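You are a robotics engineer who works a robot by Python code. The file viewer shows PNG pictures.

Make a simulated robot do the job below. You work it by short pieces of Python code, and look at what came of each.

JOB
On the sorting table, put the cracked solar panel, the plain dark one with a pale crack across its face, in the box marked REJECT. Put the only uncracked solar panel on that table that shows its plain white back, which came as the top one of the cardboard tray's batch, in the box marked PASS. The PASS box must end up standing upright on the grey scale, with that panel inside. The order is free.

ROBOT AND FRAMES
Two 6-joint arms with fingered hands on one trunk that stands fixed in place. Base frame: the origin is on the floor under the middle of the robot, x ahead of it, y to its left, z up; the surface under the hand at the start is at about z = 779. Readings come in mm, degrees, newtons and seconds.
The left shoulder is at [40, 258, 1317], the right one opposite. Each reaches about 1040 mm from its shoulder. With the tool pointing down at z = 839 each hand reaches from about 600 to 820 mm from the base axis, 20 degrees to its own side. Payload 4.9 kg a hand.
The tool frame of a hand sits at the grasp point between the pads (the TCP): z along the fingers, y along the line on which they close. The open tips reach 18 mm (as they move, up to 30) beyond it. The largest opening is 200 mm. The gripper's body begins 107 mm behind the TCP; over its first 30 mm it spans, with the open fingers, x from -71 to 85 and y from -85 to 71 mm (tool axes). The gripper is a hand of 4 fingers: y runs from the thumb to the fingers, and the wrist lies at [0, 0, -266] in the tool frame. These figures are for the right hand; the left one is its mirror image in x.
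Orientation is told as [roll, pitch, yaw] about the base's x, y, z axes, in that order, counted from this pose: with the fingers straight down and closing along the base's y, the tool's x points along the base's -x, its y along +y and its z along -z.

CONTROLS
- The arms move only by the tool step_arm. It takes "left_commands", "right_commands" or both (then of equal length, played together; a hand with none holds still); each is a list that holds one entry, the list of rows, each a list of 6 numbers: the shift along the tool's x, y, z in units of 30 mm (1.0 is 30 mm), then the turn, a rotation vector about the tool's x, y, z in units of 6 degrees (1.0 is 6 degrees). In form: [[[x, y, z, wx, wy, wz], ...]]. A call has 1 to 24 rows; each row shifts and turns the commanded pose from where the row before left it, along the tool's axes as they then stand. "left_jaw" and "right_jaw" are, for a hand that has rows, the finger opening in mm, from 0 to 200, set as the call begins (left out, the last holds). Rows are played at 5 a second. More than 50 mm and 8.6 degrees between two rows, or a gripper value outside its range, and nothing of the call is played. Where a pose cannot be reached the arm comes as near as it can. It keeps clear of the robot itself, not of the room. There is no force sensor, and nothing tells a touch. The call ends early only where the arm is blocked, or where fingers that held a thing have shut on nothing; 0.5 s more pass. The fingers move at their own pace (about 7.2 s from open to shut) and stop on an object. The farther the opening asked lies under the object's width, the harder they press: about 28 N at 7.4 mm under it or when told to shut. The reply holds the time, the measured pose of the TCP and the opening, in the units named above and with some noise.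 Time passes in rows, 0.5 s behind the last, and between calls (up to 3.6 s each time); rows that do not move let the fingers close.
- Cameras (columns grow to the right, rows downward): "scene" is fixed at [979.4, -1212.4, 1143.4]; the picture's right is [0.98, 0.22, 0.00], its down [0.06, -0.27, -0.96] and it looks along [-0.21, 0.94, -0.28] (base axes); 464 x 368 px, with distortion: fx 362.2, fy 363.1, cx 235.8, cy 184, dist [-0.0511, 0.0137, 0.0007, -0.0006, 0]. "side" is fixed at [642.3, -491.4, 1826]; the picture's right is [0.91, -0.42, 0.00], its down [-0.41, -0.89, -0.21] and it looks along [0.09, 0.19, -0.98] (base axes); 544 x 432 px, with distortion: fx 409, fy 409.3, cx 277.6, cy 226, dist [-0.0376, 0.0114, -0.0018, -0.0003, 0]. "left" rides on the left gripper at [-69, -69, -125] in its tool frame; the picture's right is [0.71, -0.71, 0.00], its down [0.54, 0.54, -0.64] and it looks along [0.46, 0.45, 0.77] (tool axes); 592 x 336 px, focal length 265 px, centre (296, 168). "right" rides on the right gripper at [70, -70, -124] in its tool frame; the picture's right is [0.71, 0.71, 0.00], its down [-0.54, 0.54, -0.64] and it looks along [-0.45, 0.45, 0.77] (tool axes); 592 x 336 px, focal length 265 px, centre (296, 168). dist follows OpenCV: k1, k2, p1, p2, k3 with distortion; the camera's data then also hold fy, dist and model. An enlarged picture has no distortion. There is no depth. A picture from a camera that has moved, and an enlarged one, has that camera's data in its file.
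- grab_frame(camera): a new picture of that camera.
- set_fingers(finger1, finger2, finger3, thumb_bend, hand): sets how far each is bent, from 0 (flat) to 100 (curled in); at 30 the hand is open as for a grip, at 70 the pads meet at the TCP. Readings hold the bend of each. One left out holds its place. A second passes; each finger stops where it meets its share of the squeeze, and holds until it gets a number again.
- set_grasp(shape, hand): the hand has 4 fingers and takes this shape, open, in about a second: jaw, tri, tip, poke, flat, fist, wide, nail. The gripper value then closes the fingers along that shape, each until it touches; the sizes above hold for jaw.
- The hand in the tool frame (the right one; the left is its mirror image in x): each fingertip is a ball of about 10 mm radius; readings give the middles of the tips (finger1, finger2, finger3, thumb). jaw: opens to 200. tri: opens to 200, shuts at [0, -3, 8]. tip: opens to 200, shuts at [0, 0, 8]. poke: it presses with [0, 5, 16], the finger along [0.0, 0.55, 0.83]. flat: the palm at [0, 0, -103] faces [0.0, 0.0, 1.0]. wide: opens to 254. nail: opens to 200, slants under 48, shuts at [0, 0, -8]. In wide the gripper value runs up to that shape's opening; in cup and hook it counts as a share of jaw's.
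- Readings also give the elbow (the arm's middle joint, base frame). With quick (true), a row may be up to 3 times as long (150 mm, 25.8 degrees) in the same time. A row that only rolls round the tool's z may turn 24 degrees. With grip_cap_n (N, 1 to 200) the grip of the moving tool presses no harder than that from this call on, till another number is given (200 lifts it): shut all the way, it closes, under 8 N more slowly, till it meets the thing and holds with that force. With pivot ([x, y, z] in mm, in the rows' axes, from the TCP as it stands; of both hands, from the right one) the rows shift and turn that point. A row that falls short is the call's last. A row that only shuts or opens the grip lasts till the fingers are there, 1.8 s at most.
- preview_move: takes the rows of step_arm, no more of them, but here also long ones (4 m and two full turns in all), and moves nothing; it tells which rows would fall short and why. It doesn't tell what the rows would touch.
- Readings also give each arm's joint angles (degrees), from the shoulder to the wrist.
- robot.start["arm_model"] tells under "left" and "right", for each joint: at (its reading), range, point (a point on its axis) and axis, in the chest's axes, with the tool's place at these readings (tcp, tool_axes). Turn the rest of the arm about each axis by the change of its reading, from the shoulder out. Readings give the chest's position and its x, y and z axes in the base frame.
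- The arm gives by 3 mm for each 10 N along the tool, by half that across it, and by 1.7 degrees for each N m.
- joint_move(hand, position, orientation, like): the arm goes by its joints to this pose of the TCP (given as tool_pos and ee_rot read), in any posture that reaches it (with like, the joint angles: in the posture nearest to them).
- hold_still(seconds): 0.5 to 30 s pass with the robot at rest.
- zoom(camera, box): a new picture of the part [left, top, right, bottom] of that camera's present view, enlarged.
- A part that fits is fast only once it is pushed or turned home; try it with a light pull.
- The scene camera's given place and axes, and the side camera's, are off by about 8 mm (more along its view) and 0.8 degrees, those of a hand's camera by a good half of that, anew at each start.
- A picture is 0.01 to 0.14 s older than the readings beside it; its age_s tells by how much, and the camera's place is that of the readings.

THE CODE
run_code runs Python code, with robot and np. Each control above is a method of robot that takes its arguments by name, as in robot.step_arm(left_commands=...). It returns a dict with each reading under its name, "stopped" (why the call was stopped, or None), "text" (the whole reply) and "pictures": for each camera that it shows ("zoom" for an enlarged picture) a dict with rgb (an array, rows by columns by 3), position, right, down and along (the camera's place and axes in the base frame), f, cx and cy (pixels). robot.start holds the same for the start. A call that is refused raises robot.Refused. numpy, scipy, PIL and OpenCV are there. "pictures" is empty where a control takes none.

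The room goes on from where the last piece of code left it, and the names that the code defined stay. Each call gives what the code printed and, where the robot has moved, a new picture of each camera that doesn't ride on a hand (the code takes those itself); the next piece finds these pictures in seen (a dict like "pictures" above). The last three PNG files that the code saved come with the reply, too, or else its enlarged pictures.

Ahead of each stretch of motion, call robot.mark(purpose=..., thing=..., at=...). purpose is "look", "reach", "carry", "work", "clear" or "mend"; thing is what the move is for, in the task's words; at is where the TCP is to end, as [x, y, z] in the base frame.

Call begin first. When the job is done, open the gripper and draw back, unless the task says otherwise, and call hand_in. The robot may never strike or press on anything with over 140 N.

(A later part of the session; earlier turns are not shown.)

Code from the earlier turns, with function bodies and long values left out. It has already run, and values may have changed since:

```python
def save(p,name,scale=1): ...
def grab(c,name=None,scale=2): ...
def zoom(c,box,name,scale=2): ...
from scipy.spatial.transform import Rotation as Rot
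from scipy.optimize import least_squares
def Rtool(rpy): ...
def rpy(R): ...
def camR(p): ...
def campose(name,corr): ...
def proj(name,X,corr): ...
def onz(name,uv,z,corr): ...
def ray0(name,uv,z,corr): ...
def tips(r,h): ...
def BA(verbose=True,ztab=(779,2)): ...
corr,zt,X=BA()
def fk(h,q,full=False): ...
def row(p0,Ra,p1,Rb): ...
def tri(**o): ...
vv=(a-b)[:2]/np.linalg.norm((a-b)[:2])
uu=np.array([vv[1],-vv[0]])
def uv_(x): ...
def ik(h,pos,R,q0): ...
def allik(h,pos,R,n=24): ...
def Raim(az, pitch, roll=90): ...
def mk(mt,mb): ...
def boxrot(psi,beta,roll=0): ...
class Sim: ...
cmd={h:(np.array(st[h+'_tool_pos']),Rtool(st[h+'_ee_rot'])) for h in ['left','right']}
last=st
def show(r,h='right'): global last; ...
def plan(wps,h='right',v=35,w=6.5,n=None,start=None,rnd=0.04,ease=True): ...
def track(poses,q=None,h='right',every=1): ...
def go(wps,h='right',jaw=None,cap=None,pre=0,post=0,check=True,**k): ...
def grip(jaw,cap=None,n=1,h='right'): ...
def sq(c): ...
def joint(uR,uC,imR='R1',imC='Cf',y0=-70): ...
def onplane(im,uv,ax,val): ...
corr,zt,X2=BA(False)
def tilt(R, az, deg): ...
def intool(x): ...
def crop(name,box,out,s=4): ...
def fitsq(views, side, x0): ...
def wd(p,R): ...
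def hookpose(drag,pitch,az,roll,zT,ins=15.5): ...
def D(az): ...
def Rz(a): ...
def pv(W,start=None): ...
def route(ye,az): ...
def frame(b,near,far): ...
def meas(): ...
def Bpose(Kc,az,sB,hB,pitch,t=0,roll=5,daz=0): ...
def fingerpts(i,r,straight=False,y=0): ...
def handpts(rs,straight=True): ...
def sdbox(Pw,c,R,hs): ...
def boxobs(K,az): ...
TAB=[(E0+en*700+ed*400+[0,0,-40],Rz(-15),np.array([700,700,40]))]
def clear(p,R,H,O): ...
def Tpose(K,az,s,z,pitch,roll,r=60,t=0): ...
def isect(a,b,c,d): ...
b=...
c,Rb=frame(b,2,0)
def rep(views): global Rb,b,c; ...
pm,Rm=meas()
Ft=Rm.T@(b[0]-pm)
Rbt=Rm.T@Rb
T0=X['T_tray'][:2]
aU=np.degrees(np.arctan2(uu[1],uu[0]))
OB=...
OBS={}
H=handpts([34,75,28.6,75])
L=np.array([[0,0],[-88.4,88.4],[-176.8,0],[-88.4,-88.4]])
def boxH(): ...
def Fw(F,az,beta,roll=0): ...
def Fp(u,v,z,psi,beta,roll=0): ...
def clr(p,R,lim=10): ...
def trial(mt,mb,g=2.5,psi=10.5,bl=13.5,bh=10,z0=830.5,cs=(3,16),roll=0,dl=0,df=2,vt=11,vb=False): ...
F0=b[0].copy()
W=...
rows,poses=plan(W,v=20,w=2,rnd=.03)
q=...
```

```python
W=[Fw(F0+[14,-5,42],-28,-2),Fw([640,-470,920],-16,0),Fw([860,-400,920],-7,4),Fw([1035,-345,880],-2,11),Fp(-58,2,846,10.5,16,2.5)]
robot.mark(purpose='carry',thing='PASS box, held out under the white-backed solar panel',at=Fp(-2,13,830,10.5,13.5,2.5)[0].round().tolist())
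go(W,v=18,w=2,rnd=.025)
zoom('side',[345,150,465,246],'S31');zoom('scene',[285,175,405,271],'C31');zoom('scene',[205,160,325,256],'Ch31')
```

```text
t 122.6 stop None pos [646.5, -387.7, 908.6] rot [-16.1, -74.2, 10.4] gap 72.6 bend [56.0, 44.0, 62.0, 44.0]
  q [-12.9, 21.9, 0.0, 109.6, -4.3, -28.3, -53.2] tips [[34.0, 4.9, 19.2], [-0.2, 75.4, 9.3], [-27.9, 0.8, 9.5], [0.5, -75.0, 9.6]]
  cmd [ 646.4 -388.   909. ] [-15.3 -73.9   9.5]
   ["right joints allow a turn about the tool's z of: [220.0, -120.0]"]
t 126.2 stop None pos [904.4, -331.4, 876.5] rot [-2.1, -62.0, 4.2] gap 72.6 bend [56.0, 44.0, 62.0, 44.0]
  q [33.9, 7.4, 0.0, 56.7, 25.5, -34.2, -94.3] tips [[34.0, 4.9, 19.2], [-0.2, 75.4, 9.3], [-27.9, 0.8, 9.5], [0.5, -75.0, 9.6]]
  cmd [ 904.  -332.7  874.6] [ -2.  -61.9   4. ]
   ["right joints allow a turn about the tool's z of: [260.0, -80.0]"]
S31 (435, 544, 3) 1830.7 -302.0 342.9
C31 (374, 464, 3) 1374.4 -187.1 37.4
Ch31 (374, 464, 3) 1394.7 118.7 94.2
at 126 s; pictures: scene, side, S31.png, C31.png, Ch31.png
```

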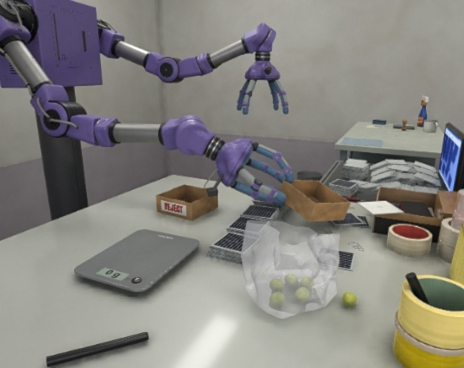

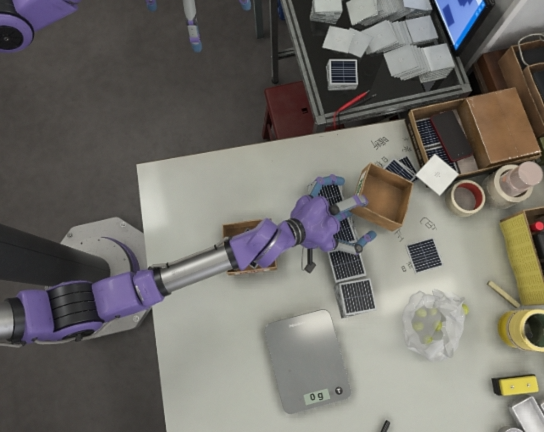

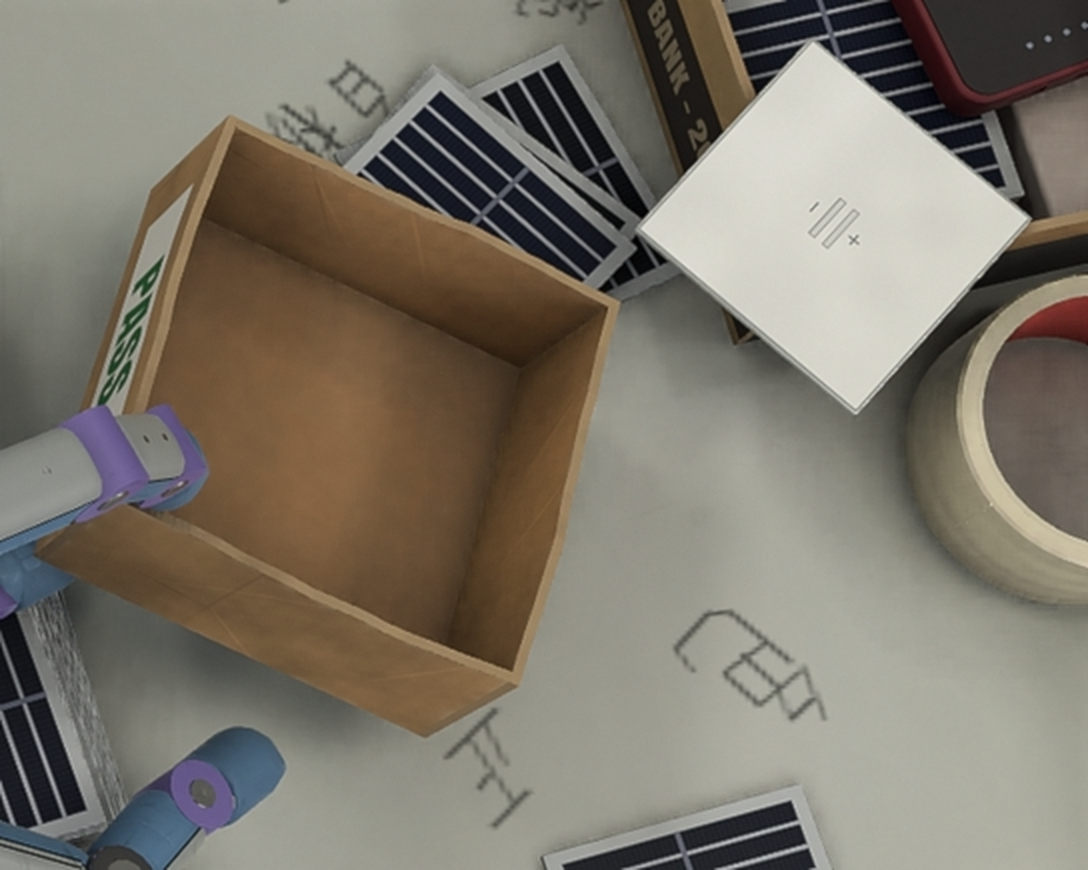

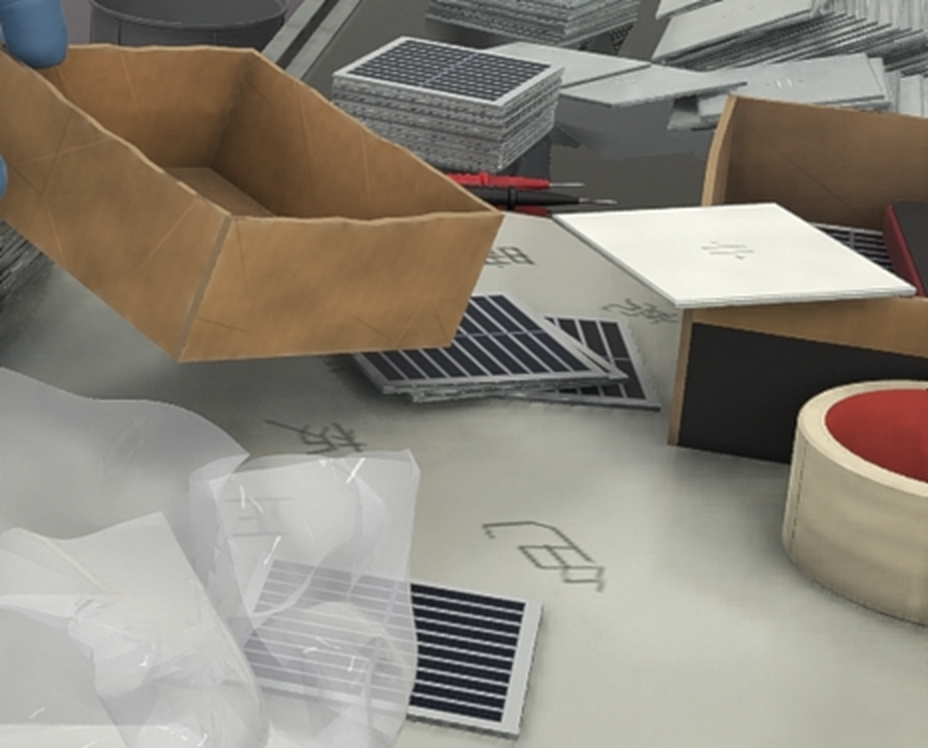

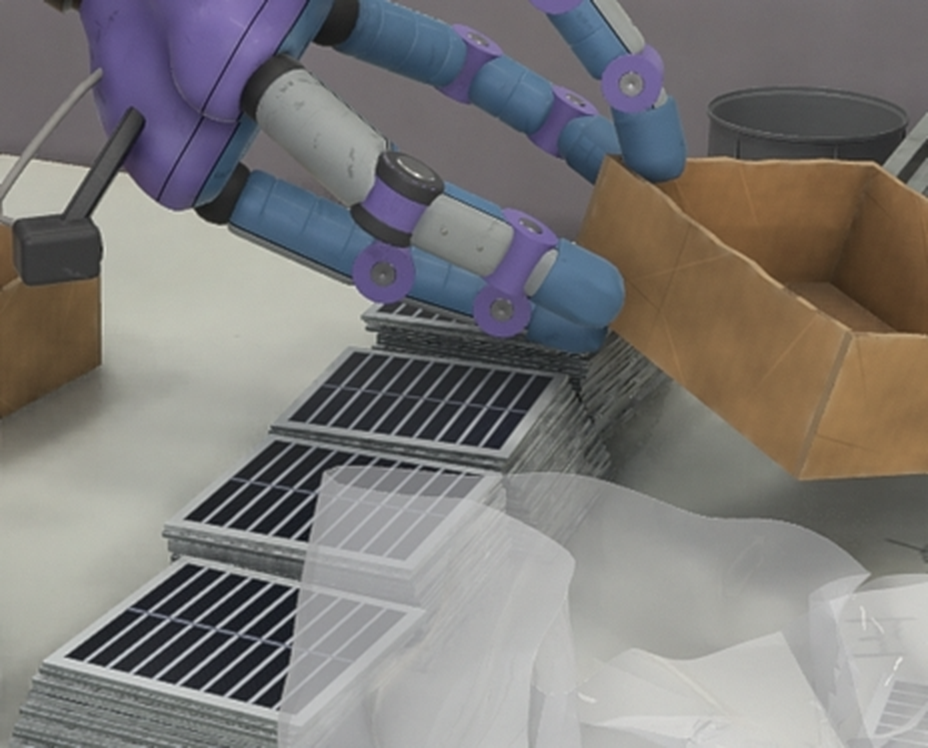

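```python
BP=dict(F=[0,0,0],L=[-88.39,88.39,0],N=[-176.78,0,0],R=[-88.39,-88.39,0]);BP.update({k+'b':[v[0],v[1],-50] for k,v in list(BP.items())})
hd=79.3/np.sqrt(2);WP=dict(w1=[-hd,0,0],w2=[0,hd,0],w3=[hd,0,0],w4=[0,-hd,0])
def fitm(M,views,x0):
    f=lambda a,k:np.array([*(T0+a[0]*uu+a[1]*vv),a[2]])+Rot.from_euler('ZYX',[a[3]+aU,a[4],a[5]],degrees=True).apply(M[k])
    r=least_squares(lambda a:np.concatenate([proj(im,f(a,k),corr)-u for im,d in views.items() for k,u in d.items()]),x0);return r.x,round(float(np.abs(r.fun).max()),1)
def boxnow(pR=None):
    p,R=pR or meas();e=Rot.from_matrix(R@Rbt).as_euler('ZYX',degrees=True);return np.array([*uv_(p+R@Ft),e[0]-aU,e[1],e[2]])
def setgrip(a):
    global Ft,Rbt
    pm,Rm=meas();Ft=Rm.T@(np.array([*(T0+a[0]*uu+a[1]*vv),a[2]])-pm);Rbt=Rm.T@Rot.from_euler('ZYX',[a[3]+aU,a[4],a[5]],degrees=True).as_matrix();H['box']=boxH();print('Ft',Ft)
a,e=fitm(BP,{'S31':dict(F=(620,302),L=(229,116),R=(517,685),Lb=(151,190),Rb=(426,737),Nb=(35,555)),'C31':dict(F=(503,214),L=(252,47),R=(229,217),Fb=(451,346),Rb=(180,361)),'Ch31':dict(N=(607,155))},boxnow());print(a,e,boxnow());setgrip(a)
wp,e=fitm(WP,{'S31':dict(w1=(637,229),w2=(811,40),w3=(1032,219),w4=(857,412)),'C31':dict(w1=(553,216),w2=(776,203),w3=(916,289),w4=(676,301))},[10,13,842,-12,0,0]);print(wp,e)
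def setpanel(wp): OBS['panel']=(np.array([*(T0+wp[0]*uu+wp[1]*vv),wp[2]-1.1]),Rot.from_euler('ZYX',[wp[3]+aU,wp[4],wp[5]],degrees=True).as_matrix(),np.array([40,40,1.1]))
setpanel(wp);OBS['tray']=(np.array([*(T0+140*uu+100*vv),809]),Rz(aU),np.array([140,100,30.8]))
def boxH(): return np.array([[*(Ft+Rbt@[*(L[1]*f+L[3]*g),-50]),0] for f in np.linspace(0,1,26) for g in np.linspace(0,1,26)]+[[*(Ft+Rbt@[*(L[k]*f+L[4-k]*g),0]),0] for k in (1,3) for f in np.linspace(0,1,90) for g in (0,.024)])
H['box']=boxH()
pm,Rm=meas();pt,Rt=pm,Rm
print('B joints',onplane('Ch31',(383,272),1,-7),onplane('Ch31',(502,308),1,-5.5))
W=[Fp(-38,2,836,11,16,2.5),Fp(-20,6,830.5,11,14.7,2.5),Fp(-5,13,830,10.5,13.7,2.5)]
rows,poses=plan(W,v=5,w=.6,rnd=.03)
for p,R in poses: print(boxnow((p,R)),clr(p,R,6))
```

```text
[-57.9   3.9 847.8  10.5  15.2   1.1] 3.8 [-57.9   3.5 848.   10.5  15.9   2.5]
Ft [-58.2  -7.3 171. ]
[ 10.1  13.3 842.3 -11.9  -0.   -0.3] 1.7
B joints [ 51.9 -44.8] [42.4 -4.3]
[-56.3   2.4 844.9  10.5  15.4   1.3] {}
[-53.    2.3 843.3  10.6  15.5   1.5] {}
[-48.6   2.2 841.2  10.7  15.6   1.8] {}
[-44.3   2.1 839.   10.8  15.8   2.1] {}
[-39.9   2.1 836.9  10.9  15.9   2.4] {}
[-35.6   2.6 835.3  11.   15.8   2.5] {'q/box': 5.6, 'panel/box': 5.6}
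[-31.3   3.5 833.9  11.   15.5   2.5] {'q/box': 4.2, 'panel/box': 5.2}
[-27.    4.5 832.6  11.   15.2   2.5] {'q/box': 3.3, 'panel/box': 4.9}
[-22.7   5.4 831.3  11.   14.9   2.5] {'q/box': 2.4, 'tab/box': 4.7, 'panel/box': 4.8}
[-18.4   6.8 830.5  10.9  14.6   2.5] {'q/box': 1.5, 'tab/box': 3.8, 'panel/box': 4.6}
[-14.1   8.7 830.3  10.8  14.3   2.5] {'q/box': 1.2, 'tab/box': 3.5, 'panel/box': 4.3}
[ -9.9  10.7 830.2  10.7  14.    2.5] {'q/box': 1.4, 's1/f1': 5.6, 'tab/box': 3.3, 'panel/box': 4.2}
[ -6.7  12.2 830.1  10.6  13.8   2.5] {'q/box': 1.6, 's1/f1': 4.7, 'tab/box': 3.2, 'panel/box': 4.1}
[ -5.   13.  830.   10.5  13.7   2.5] {'q/box': 1.6, 's1/f1': 4.2, 'tab/box': 3.1, 'panel/box': 4.0, 'tray/box': 5.0}
at 126 s; pictures: none, as the robot has not moved
```

```python
robot.mark(purpose='reach',thing='white-backed solar panel, with the corner of the PASS box',at=W[-1][0].round().tolist())
go(W,v=5,w=.6,rnd=.03);print(boxnow())
def look(n):
    zoom('side',[376,138,466,210],'S%d'%n);zoom('scene',[328,182,408,246],'C%d'%n);zoom('scene',[235,165,355,261],'Ch%d'%n)
look(32)
```

```text
t 129.6 stop None pos [957.5, -330.4, 854.3] rot [1.1, -63.6, 1.0] gap 72.6 bend [56.0, 44.0, 62.0, 44.0]
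  q [49.6, 6.3, 0.0, 25.9, 38.6, -16.5, -118.4] tips [[34.0, 4.9, 19.2], [-0.2, 75.4, 9.3], [-27.9, 0.8, 9.5], [0.5, -75.0, 9.6]]
  cmd [ 957.3 -332.7  853.8] [  0.5 -63.6   1.5]
   ["right joints allow a turn about the tool's z of: [290.0, -50.0]"]
[ -5.3  15.4 830.4  10.6  13.7   2.8]
S32 (435, 544, 3) 2433.5 -587.1 528.5
C32 (374, 464, 3) 2049.6 -523.6 15.7
Ch32 (374, 464, 3) 1389.9 2.8 75.1
at 130 s; pictures: scene, side, S32.png, C32.png, Ch32.png
```

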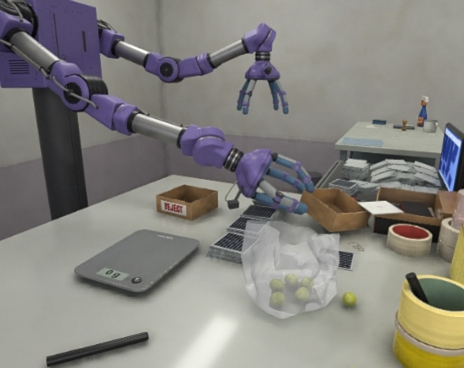

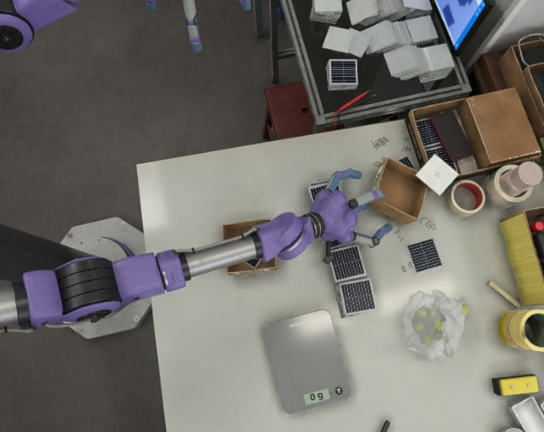

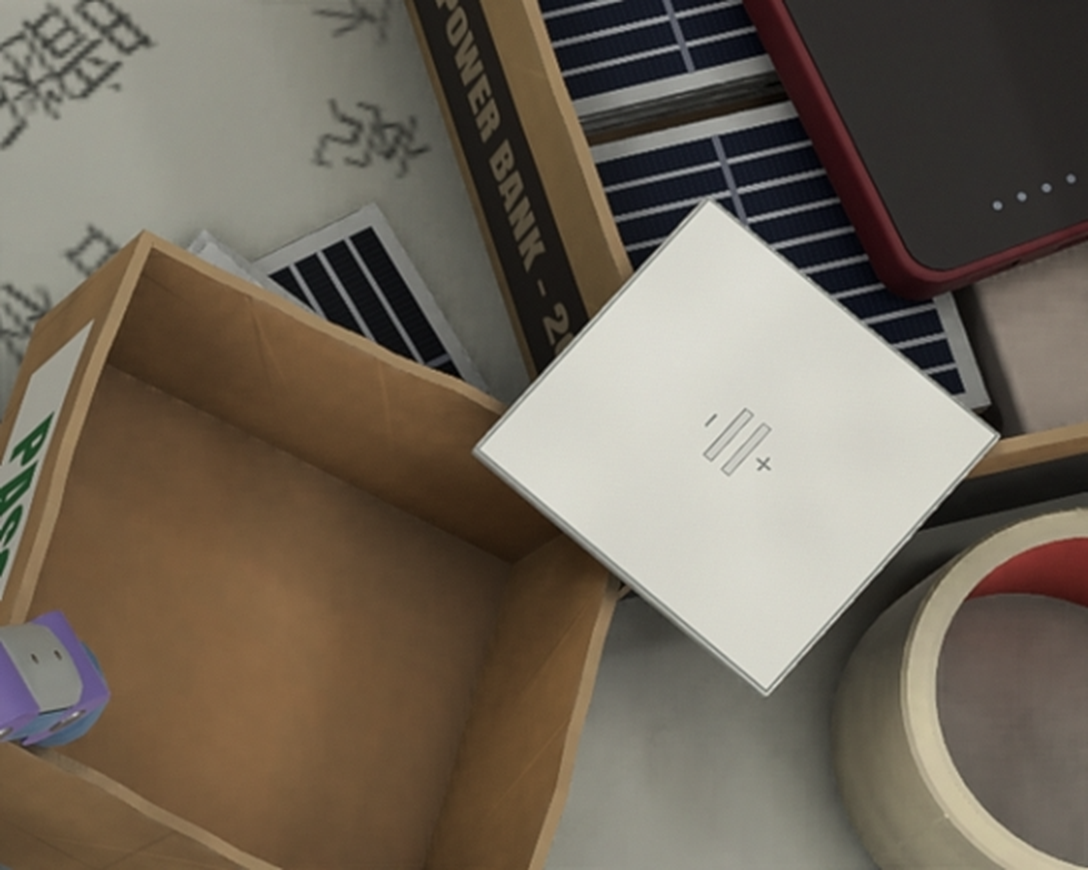

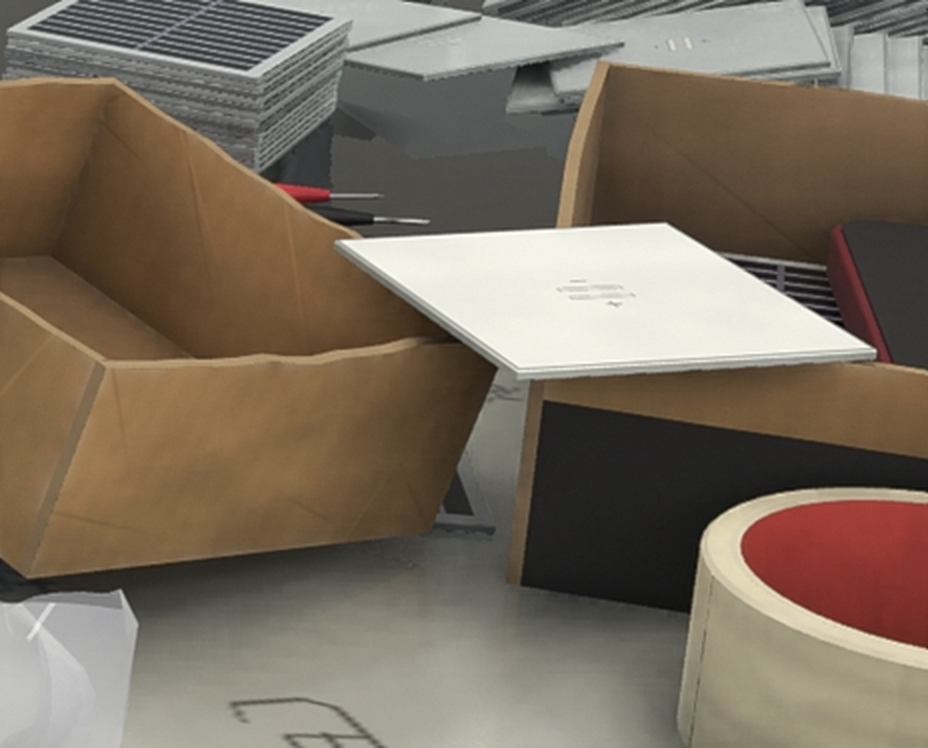

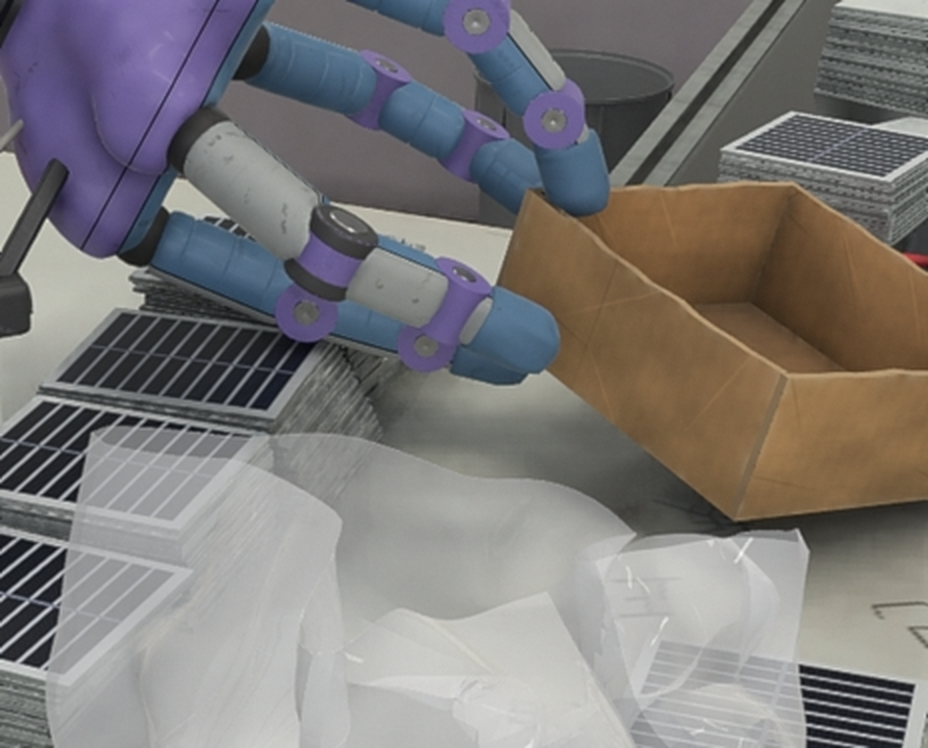

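```python
a,e=fitm(BP,{'S32':dict(L=(143,230),Lb=(36,325)),'C32':dict(L=(114,79),R=(102,363),Fb=(430,533),Rb=(30,577)),'Ch32':dict(N=(529,189))},boxnow());print(a,e,boxnow())
W=[Fp(-3,11,836,10.5,12.7,1.5),Fp(-3,10.5,851.5,10,10,0.5)]
rows,poses=plan(W,v=3,w=.5);track(poses,every=2)
robot.mark(purpose='work',thing='white-backed solar panel, ease it off the tray with the PASS box',at=W[-1][0].round().tolist())
go(W,v=3,w=.5);print(boxnow());look(33)
```

```text
[ -5.5  12.1 830.8   9.4  13.6   2.2] 3.4 [ -5.3  15.4 830.4  10.6  13.7   2.8]
0 [ 957.5 -333.   854.2] [  0.2 -63.8   1.8] [  49.9    6.4    0.    25.4   39.8  -16.2 -120.1] 0.0
2 [ 958.2 -334.6  855.9] [ -1.1 -64.3   3.1] [  49.8    6.5    0.    25.5   40.8  -15.6 -121.9] 0.0
4 [ 958.4 -335.2  858. ] [ -2.3 -65.    4.3] [  49.3    6.5    0.    26.2   41.1  -14.9 -122.9] 0.0
6 [ 958.1 -335.   860.2] [ -3.3 -65.8   5.1] [  48.5    6.4    0.    27.5   40.7  -14.3 -123. ] 0.0
8 [ 957.8 -334.7  862.5] [ -4.3 -66.7   5.9] [  47.7    6.4    0.    28.6   40.6  -13.7 -123.4] 0.0
10 [ 957.6 -334.6  863.8] [ -5.  -67.1   6.4] [  47.4    6.3    0.    29.2   40.6  -13.2 -123.7] 0.0
t 132.0 stop None pos [958.0, -332.5, 862.8] rot [-4.7, -67.1, 6.4] gap 72.6 bend [56.0, 44.0, 62.0, 44.0]
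  q [47.7, 6.2, 0.0, 28.6, 41.1, -13.1, -124.4] tips [[34.0, 4.9, 19.2], [-0.2, 75.4, 9.3], [-27.9, 0.8, 9.5], [0.5, -75.0, 9.6]]
  cmd [ 957.6 -334.6  863.8] [ -5.  -67.1   6.4]
   ["right joints allow a turn about the tool's z of: [300.0, -50.0]"]
[ -3.2  13.3 850.3  10.2  10.    0.6]
S33 (435, 544, 3) 2433.5 -587.1 528.5
C33 (374, 464, 3) 2049.6 -523.6 15.7
Ch33 (374, 464, 3) 1389.9 2.8 75.1
at 132 s; pictures: scene, side, S33.png, C33.png, Ch33.png
```

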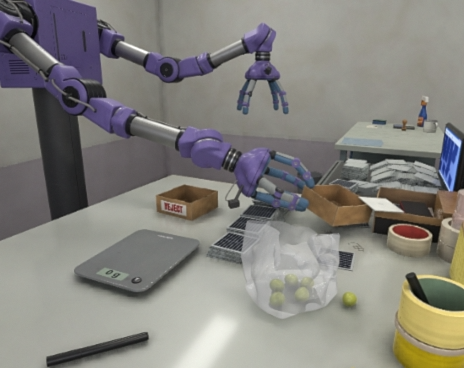

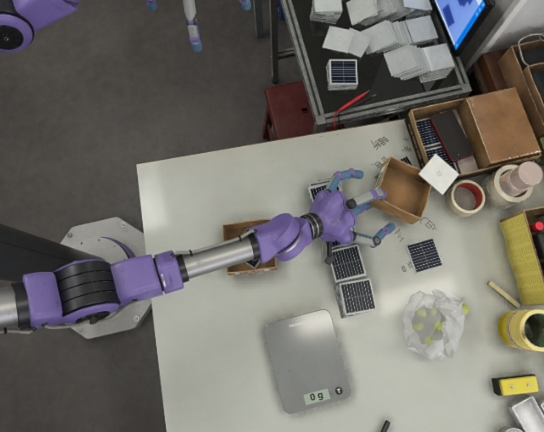

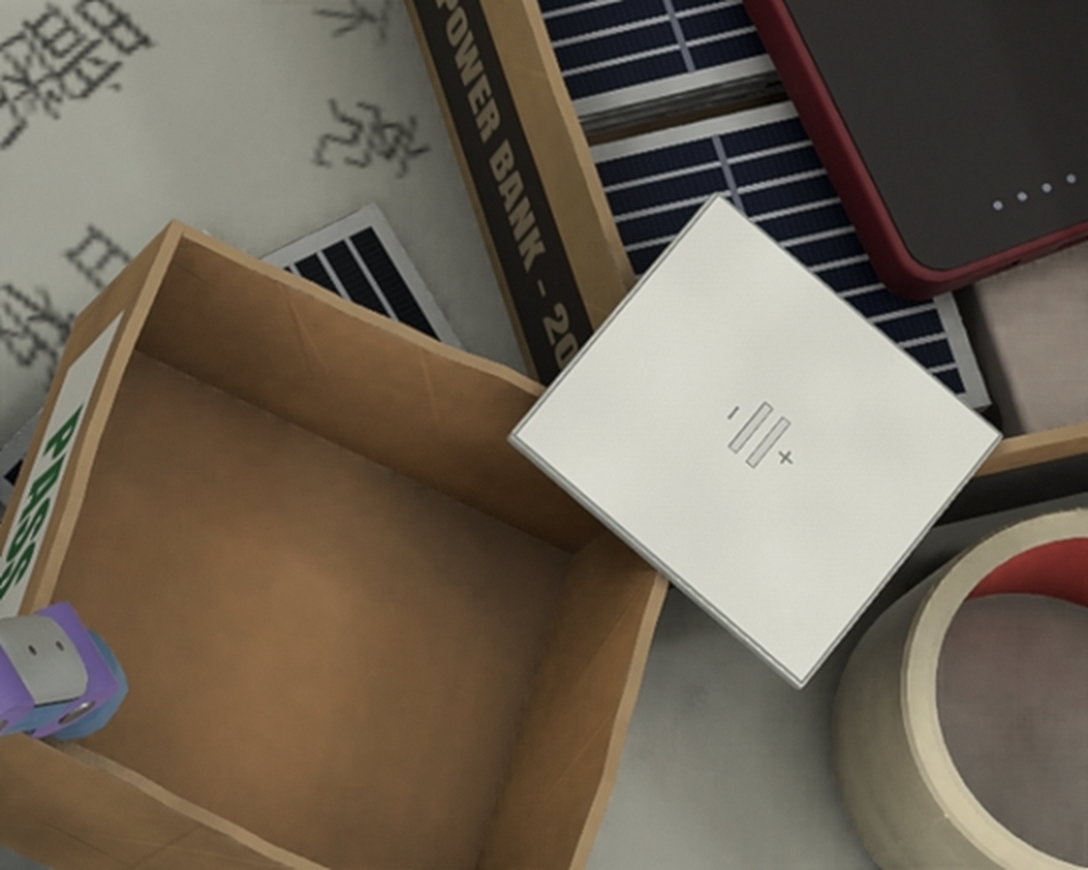

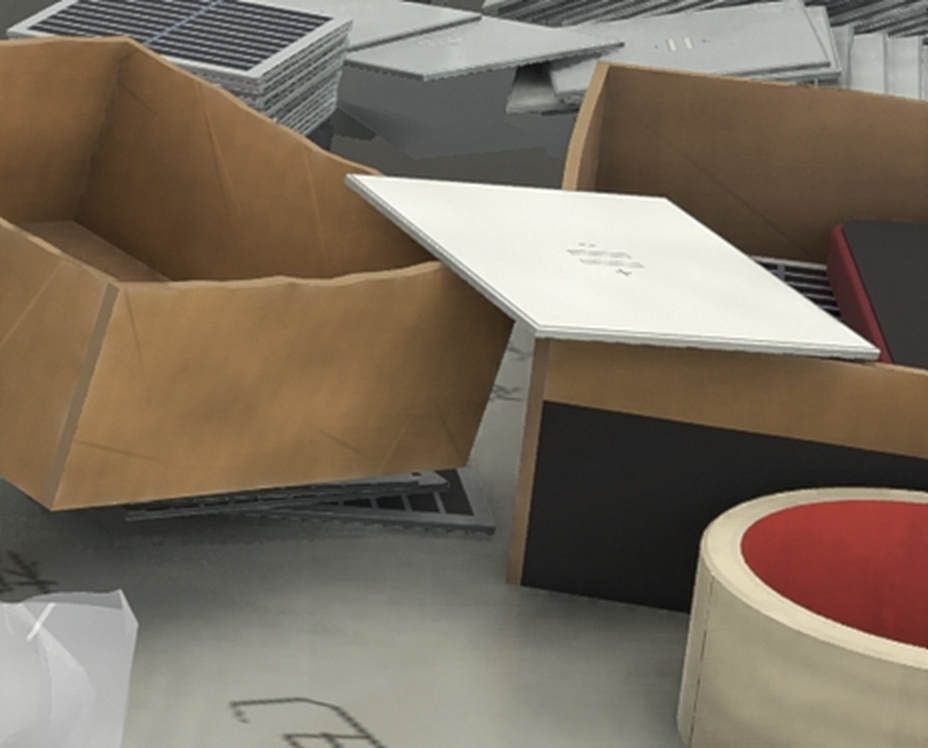

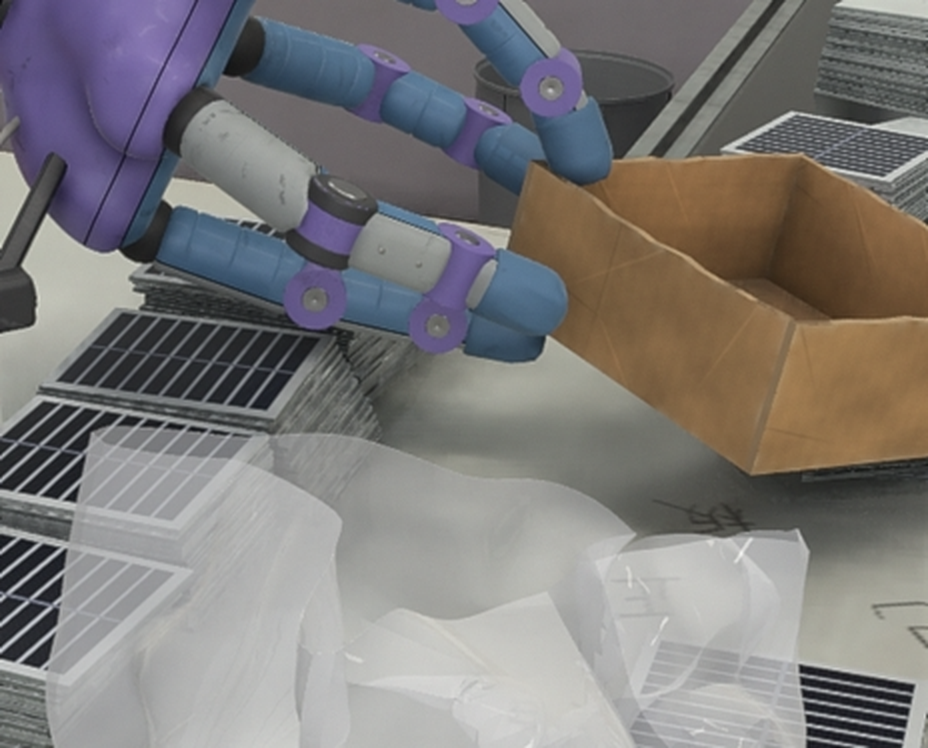

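```python
def both(n,bS,bC,bCh,wS,wC):
    global a,wp
    a,e=fitm(BP,{'S%d'%n:bS,'C%d'%n:bC,'Ch%d'%n:bCh},boxnow());print('box',a,e,'kin',boxnow())
    ks=['w1','w2','w3','w4'];wp,e=fitm(WP,{'S%d'%n:{k:u for k,u in zip(ks,wS) if u},'C%d'%n:{k:u for k,u in zip(ks,wC) if u}},wp);print('panel',wp,e)
    d=Rot.from_euler('ZYX',a[3:],degrees=True).inv().apply(wp[:3]-a[:3]);print('com rel corner (fwd,left,up)',d,'margins',np.array([-d[0]-d[1],-d[0]+d[1]])/2**.5)
both(33,dict(L=(174,219),Lb=(75,324)),dict(L=(129,37),R=(116,284),Fb=(468,466),Rb=(53,510)),dict(N=(533,161)),[(510,437),(718,192),(1003,436),(802,686)],[(346,175),(665,198),(880,351),(537,329)])
setgrip(a);setpanel(wp)
def U(du,dv,dz=0): return np.array([*(du*uu+dv*vv),dz])
p,R=cmd['right'];print(clr(p+U(-16,-1,1),R))
go([(p+U(-16,-1,1),R)],v=2.5);print(boxnow());look(34)
```

```text
box [ -2.2   7.6 850.4   8.6  10.6  -0.1] 3.4 kin [ -3.2  13.3 850.3  10.2  10.    0.6]
panel [ 11.   11.6 850.6 -10.3   8.5  -2. ] 1.4
com rel corner (fwd,left,up) [13.3  2.   2.8] margins [-10.8  -8. ]
Ft [-57.9 -13.1 170.7]
{'s1/f1': 7.1, 'panel/box': -0.6}
t 134.0 stop None pos [942.6, -331.3, 865.8] rot [-4.6, -67.2, 6.3] gap 72.6 bend [56.0, 44.0, 62.0, 44.0]
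  q [41.8, 6.4, 0.0, 39.0, 31.8, -17.3, -111.9] tips [[34.0, 4.9, 19.2], [-0.2, 75.4, 9.3], [-27.9, 0.8, 9.5], [0.5, -75.0, 9.6]]
  cmd [ 941.8 -332.4  864.8] [ -5.  -67.1   6.4]
   ["right joints allow a turn about the tool's z of: [280.0, -60.0]"]
[-17.5   5.6 853.7   8.6  10.5  -0. ]
S34 (435, 544, 3) 2433.5 -587.1 528.5
C34 (374, 464, 3) 2049.6 -523.6 15.7
Ch34 (374, 464, 3) 1389.9 2.8 75.1
at 134 s; pictures: scene, side, S34.png, C34.png, Ch34.png
```

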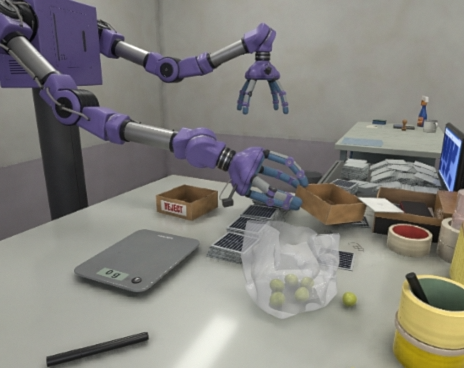

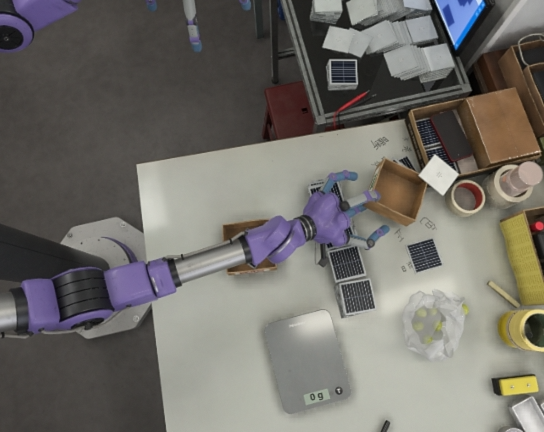

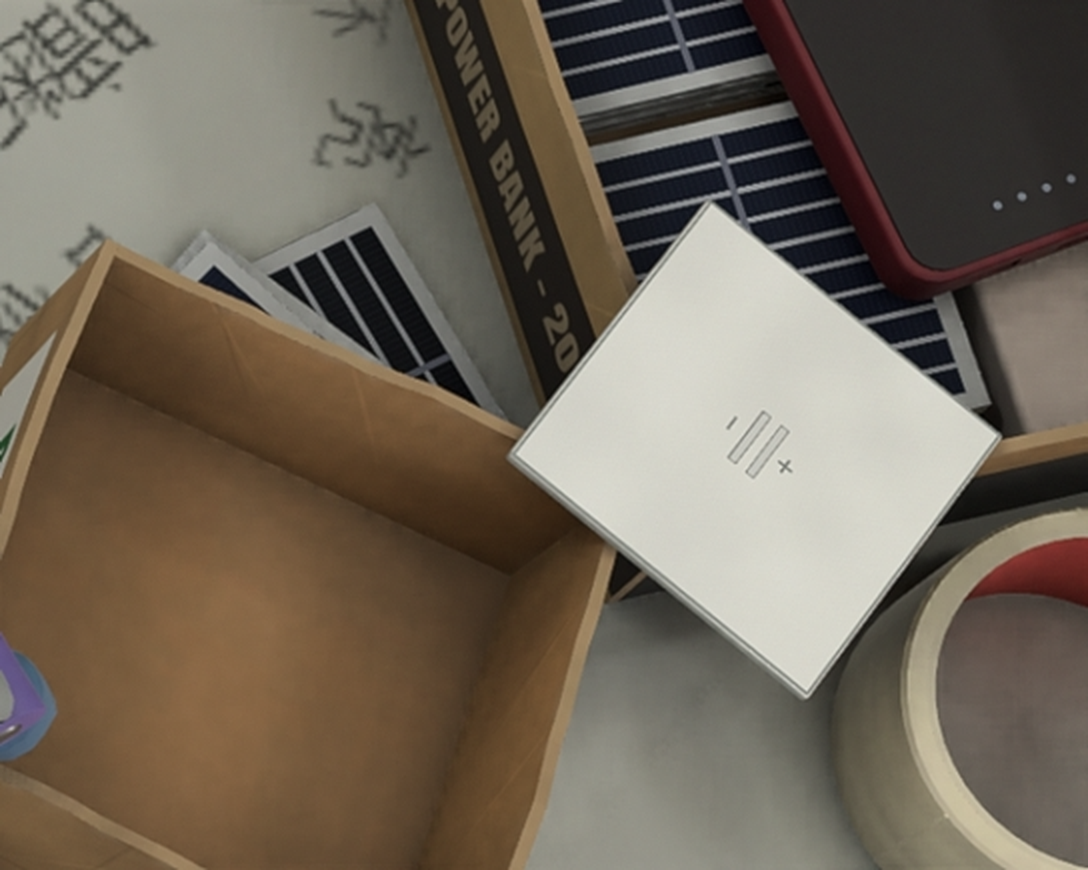

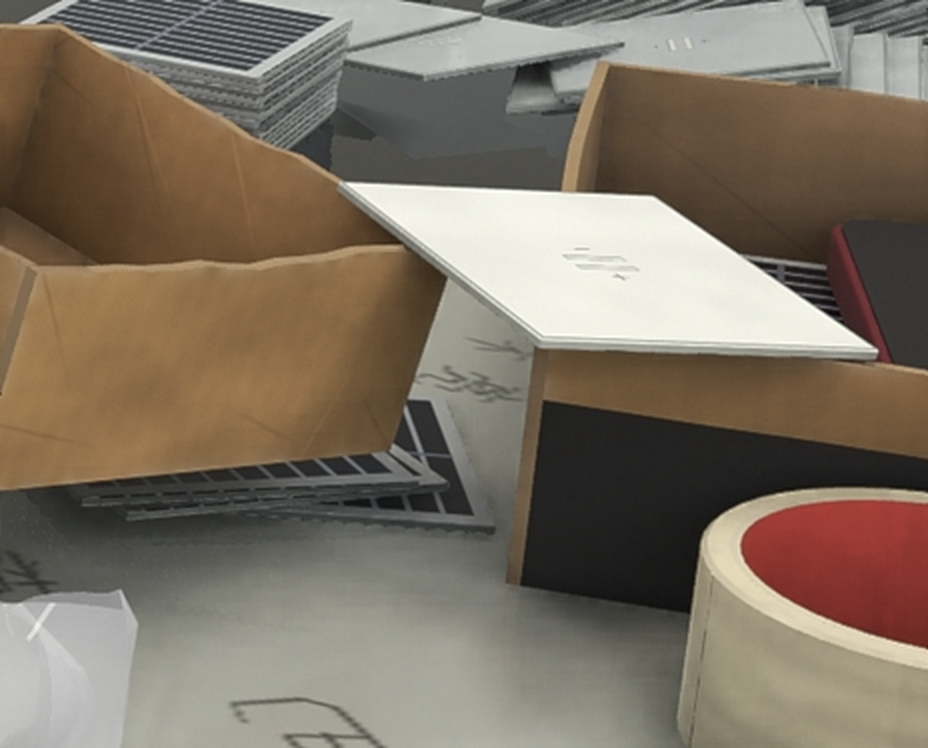

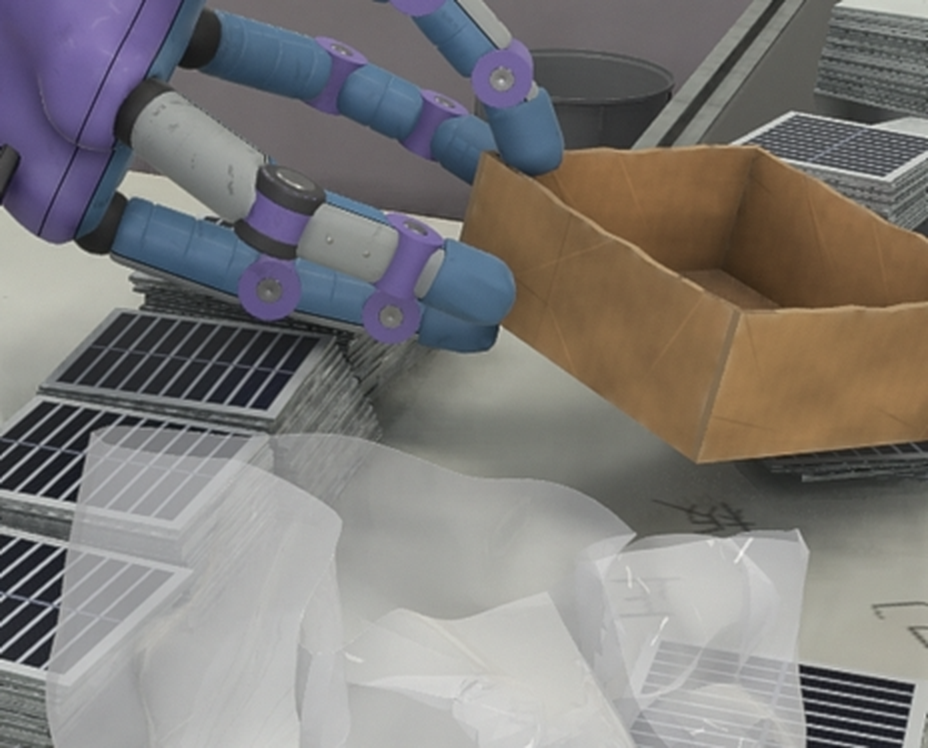

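```python
both(34,dict(L=(106,239)),dict(L=(61,25),R=(35,269),Fb=(391,450)),dict(N=(485,151),Rb=(699,463)),[(509,456),(708,200),(1002,436),(808,696)],[(338,183),(654,196),(879,351),(540,341)])
def replay(mt,mb):
    s=Sim(mt,mb,[-5.5,12.1,830.8,9.4,13.6,2.2]);s.go(u=-2.5,v=9,z=836,beta=12.7,roll=1);A=s.go(u=-2.2,v=7.6,z=850.4,psi=8.6,beta=10.6,roll=-.1);B=s.go(T=1.6,u=-17.5,v=5.6,z=853.7);return A[:5],B[:5]
def newtry(mt,mb,bh=8.7,zh=851.5,v=13,g=2.5,roll=0):
    s=Sim(mt,mb,[-g,v,831,9,13.6,2.2]);s.d.qpos[7:9]=[.0102,.0095];s.d.qpos[10:14]=np.roll(Rot.from_euler('z',45-8,degrees=True).as_quat(),1)
    A=s.go(z=zh,beta=bh,roll=roll);B=s.go(T=1.6,u=-g-14);return round(float(B[0]),1)
for mt,mb in [(.25,.25),(.3,.3),(.4,.4),(.5,.5),(.6,.6),(.8,.8),(.6,.4),(.8,.5),(.8,.6),(1,.4),(1,.5),(1,.6),(1,.8)]:
    print(mt,mb,*replay(mt,mb),[newtry(mt,mb,v=v) for v in (9,11,13,15,17)],newtry(mt,mb,bh=7,zh=849),newtry(mt,mb,g=1))
```

```text
box [-17.9   6.3 851.9   8.4  10.6   0.1] 2.8 kin [-17.5   5.6 853.7   8.6  10.5  -0. ]
panel [ 10.3   9.8 850.1  -8.2   8.   -0.9] 2.1
com rel corner (fwd,left,up) [28.2 -0.7  3.5] margins [-19.4 -20.4]
0.25 0.25 [ 12.8  11.1 849.5 -10.6   9.3] [ 13.   10.  849.9  -9.5   9.5] [10.6, 6.0, -0.1, 0.4, 7.2] -1.6 -0.2
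0.3 0.3 [ 12.7  11.2 849.6 -10.6   9.3] [ 12.8   9.9 849.9  -9.3   9.6] [-0.6, -1.2, -1.3, -1.1, -0.9] -2.2 -1.4
0.4 0.4 [ 12.6  11.2 849.6 -10.5   9.3] [ 12.7   9.7 849.9  -9.    9.6] [-2.0, -2.4, -2.5, -2.4, -2.8] -3.6 -2.6
0.5 0.5 [ 12.5  11.3 849.6 -10.5   9.3] [ 12.4   9.7 850.   -8.8   9.6] [-3.5, -3.8, -3.9, -3.9, -3.9] -4.0 -4.0
0.6 0.6 [ 12.4  11.3 849.6 -10.5   9.3] [ 10.3   9.9 850.1  -8.7   9.8] [-3.9, -4.1, -4.1, -4.1, -4.1] -4.1 -4.1
0.8 0.8 [ 12.   11.4 849.6 -10.6   9.4] [ -0.9  10.8 851.3  -8.4  11.5] [-4.1, -4.2, -4.2, -4.2, -4.2] -4.2 -4.3
0.6 0.4 [ 11.5  11.6 849.7 -10.3   9.4] [ 11.5  10.1 850.   -8.8   9.7] [-0.2, -1.5, -1.6, -1.3, -0.9] -2.3 -1.8
0.8 0.5 [ 11.   11.7 849.7 -10.2   9.5] [ 10.9  10.1 850.1  -8.6   9.8] [-1.2, -2.1, -2.1, -1.8, -1.6] -2.7 -2.2
0.8 0.6 [ 11.7  11.5 849.6 -10.4   9.4] [ 11.5   9.9 850.   -8.7   9.7] [-2.3, -2.8, -2.8, -2.8, -2.6] -3.1 -2.9
1 0.4 [ 10.7  11.7 849.7 -10.2   9.5] [ 10.5  10.4 850.1  -8.7   9.8] [10.2, 9.2, 8.9, 9.8, 10.3] 3.0 6.8
1 0.5 [ 10.8  11.8 849.7 -10.2   9.5] [ 10.5  10.2 850.1  -8.6   9.8] [2.6, -1.3, -1.4, -0.9, -0.2] -2.2 -1.7
1 0.6 [ 10.8  11.7 849.7 -10.2   9.5] [ 10.6  10.1 850.1  -8.5   9.8] [-1.4, -2.4, -2.4, -2.2, -1.9] -2.7 -2.5
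1 0.8 [ 11.9  11.5 849.6 -10.4   9.4] [ 10.6   9.8 850.1  -8.6   9.8] [-3.1, -3.6, -3.7, -3.8, -3.9] -3.8 -3.9
at 134 s; pictures: none, as the robot has not moved
```

```python
setpanel([10.2,9.8,842.1,-8.2,0,0])
W=[Fp(-17,5,834,9,13.3,2),Fp(-10,9,831.8,9.3,13.3,2.5),Fp(-2.5,12.5,832,9.3,13,2.5)]
rows,poses=plan(W,v=3,w=.5,rnd=.03)
for p,R in poses[4::2]: print(boxnow((p,R)),clr(p,R,4))
W2=[Fp(-2,12.5,838,9.3,11.8,1),Fp(-1.8,12.5,853,9,8.7,0)]
rows,poses=plan(W2,v=3,w=.5,start=poses[-1]);track(poses[-1:],np.array([48,6,0,28,41,-13,-124.]));print(clr(*poses[-1]))
robot.mark(purpose='mend',thing='white-backed solar panel, get the PASS box under it again',at=W[-1][0].round().tolist())
go(W,v=3,w=.5,rnd=.03);print(boxnow());look(35)
```

```text
[-17.4   4.4 842.3   8.7  12.1   1. ] {'panel/box': 0.2}
[-17.1   4.8 837.3   8.9  12.8   1.6] {'s1/f1': 2.8, 'panel/box': -1.1}
[-15.4   5.9 833.5   9.1  13.3   2.1] {'s1/f1': 2.2, 's2/f1': 3.6, 'panel/box': 1.7}
[-10.6   8.7 832.    9.3  13.3   2.4] {'q/box': 3.3, 's1/f1': 1.1, 's2/f1': 3.4, 'panel/box': 2.2}
[ -5.5  11.1 831.9   9.3  13.1   2.5] {'q/box': 3.2, 's1/f1': 0.4, 's2/f1': 3.8, 'panel/box': 1.4}
[ -2.5  12.5 832.    9.3  13.    2.5] {'q/box': 3.2, 's1/f1': 0.3, 's2/f1': 3.8, 'panel/box': 1.2, 'tray/box': 2.5}
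0 [ 959.  -329.1  859.5] [ -5.3 -69.    7.4] [  48.5    6.     0.    25.4   60.   -10.  -145.2] 0.0
{'s1/f1': 3.6, 's2/f1': 7.8, 's3/cam': 7.0, 'tray/box': 9.3}
t 137.3 stop None pos [960.5, -327.8, 851.9] rot [2.2, -64.7, 0.1] gap 72.1 bend [57.0, 44.0, 62.0, 44.0]
  q [51.4, 6.1, 0.0, 21.7, 49.0, -13.3, -130.3] tips [[33.5, 4.2, 19.5], [-0.2, 75.4, 9.3], [-29.2, 0.9, 9.8], [0.5, -75.0, 9.6]]
  cmd [ 959.3 -329.1  852. ] [  2.2 -64.9   0.4]
   ["right joints allow a turn about the tool's z of: [310.0, -40.0]"]
[ -1.6  13.3 831.2   9.1  13.2   2.5]
S35 (435, 544, 3) 2433.5 -587.1 528.5
C35 (374, 464, 3) 2049.6 -523.6 15.7
Ch35 (374, 464, 3) 1389.9 2.8 75.1
at 138 s; pictures: scene, side, S35.png, C35.png, Ch35.png
```

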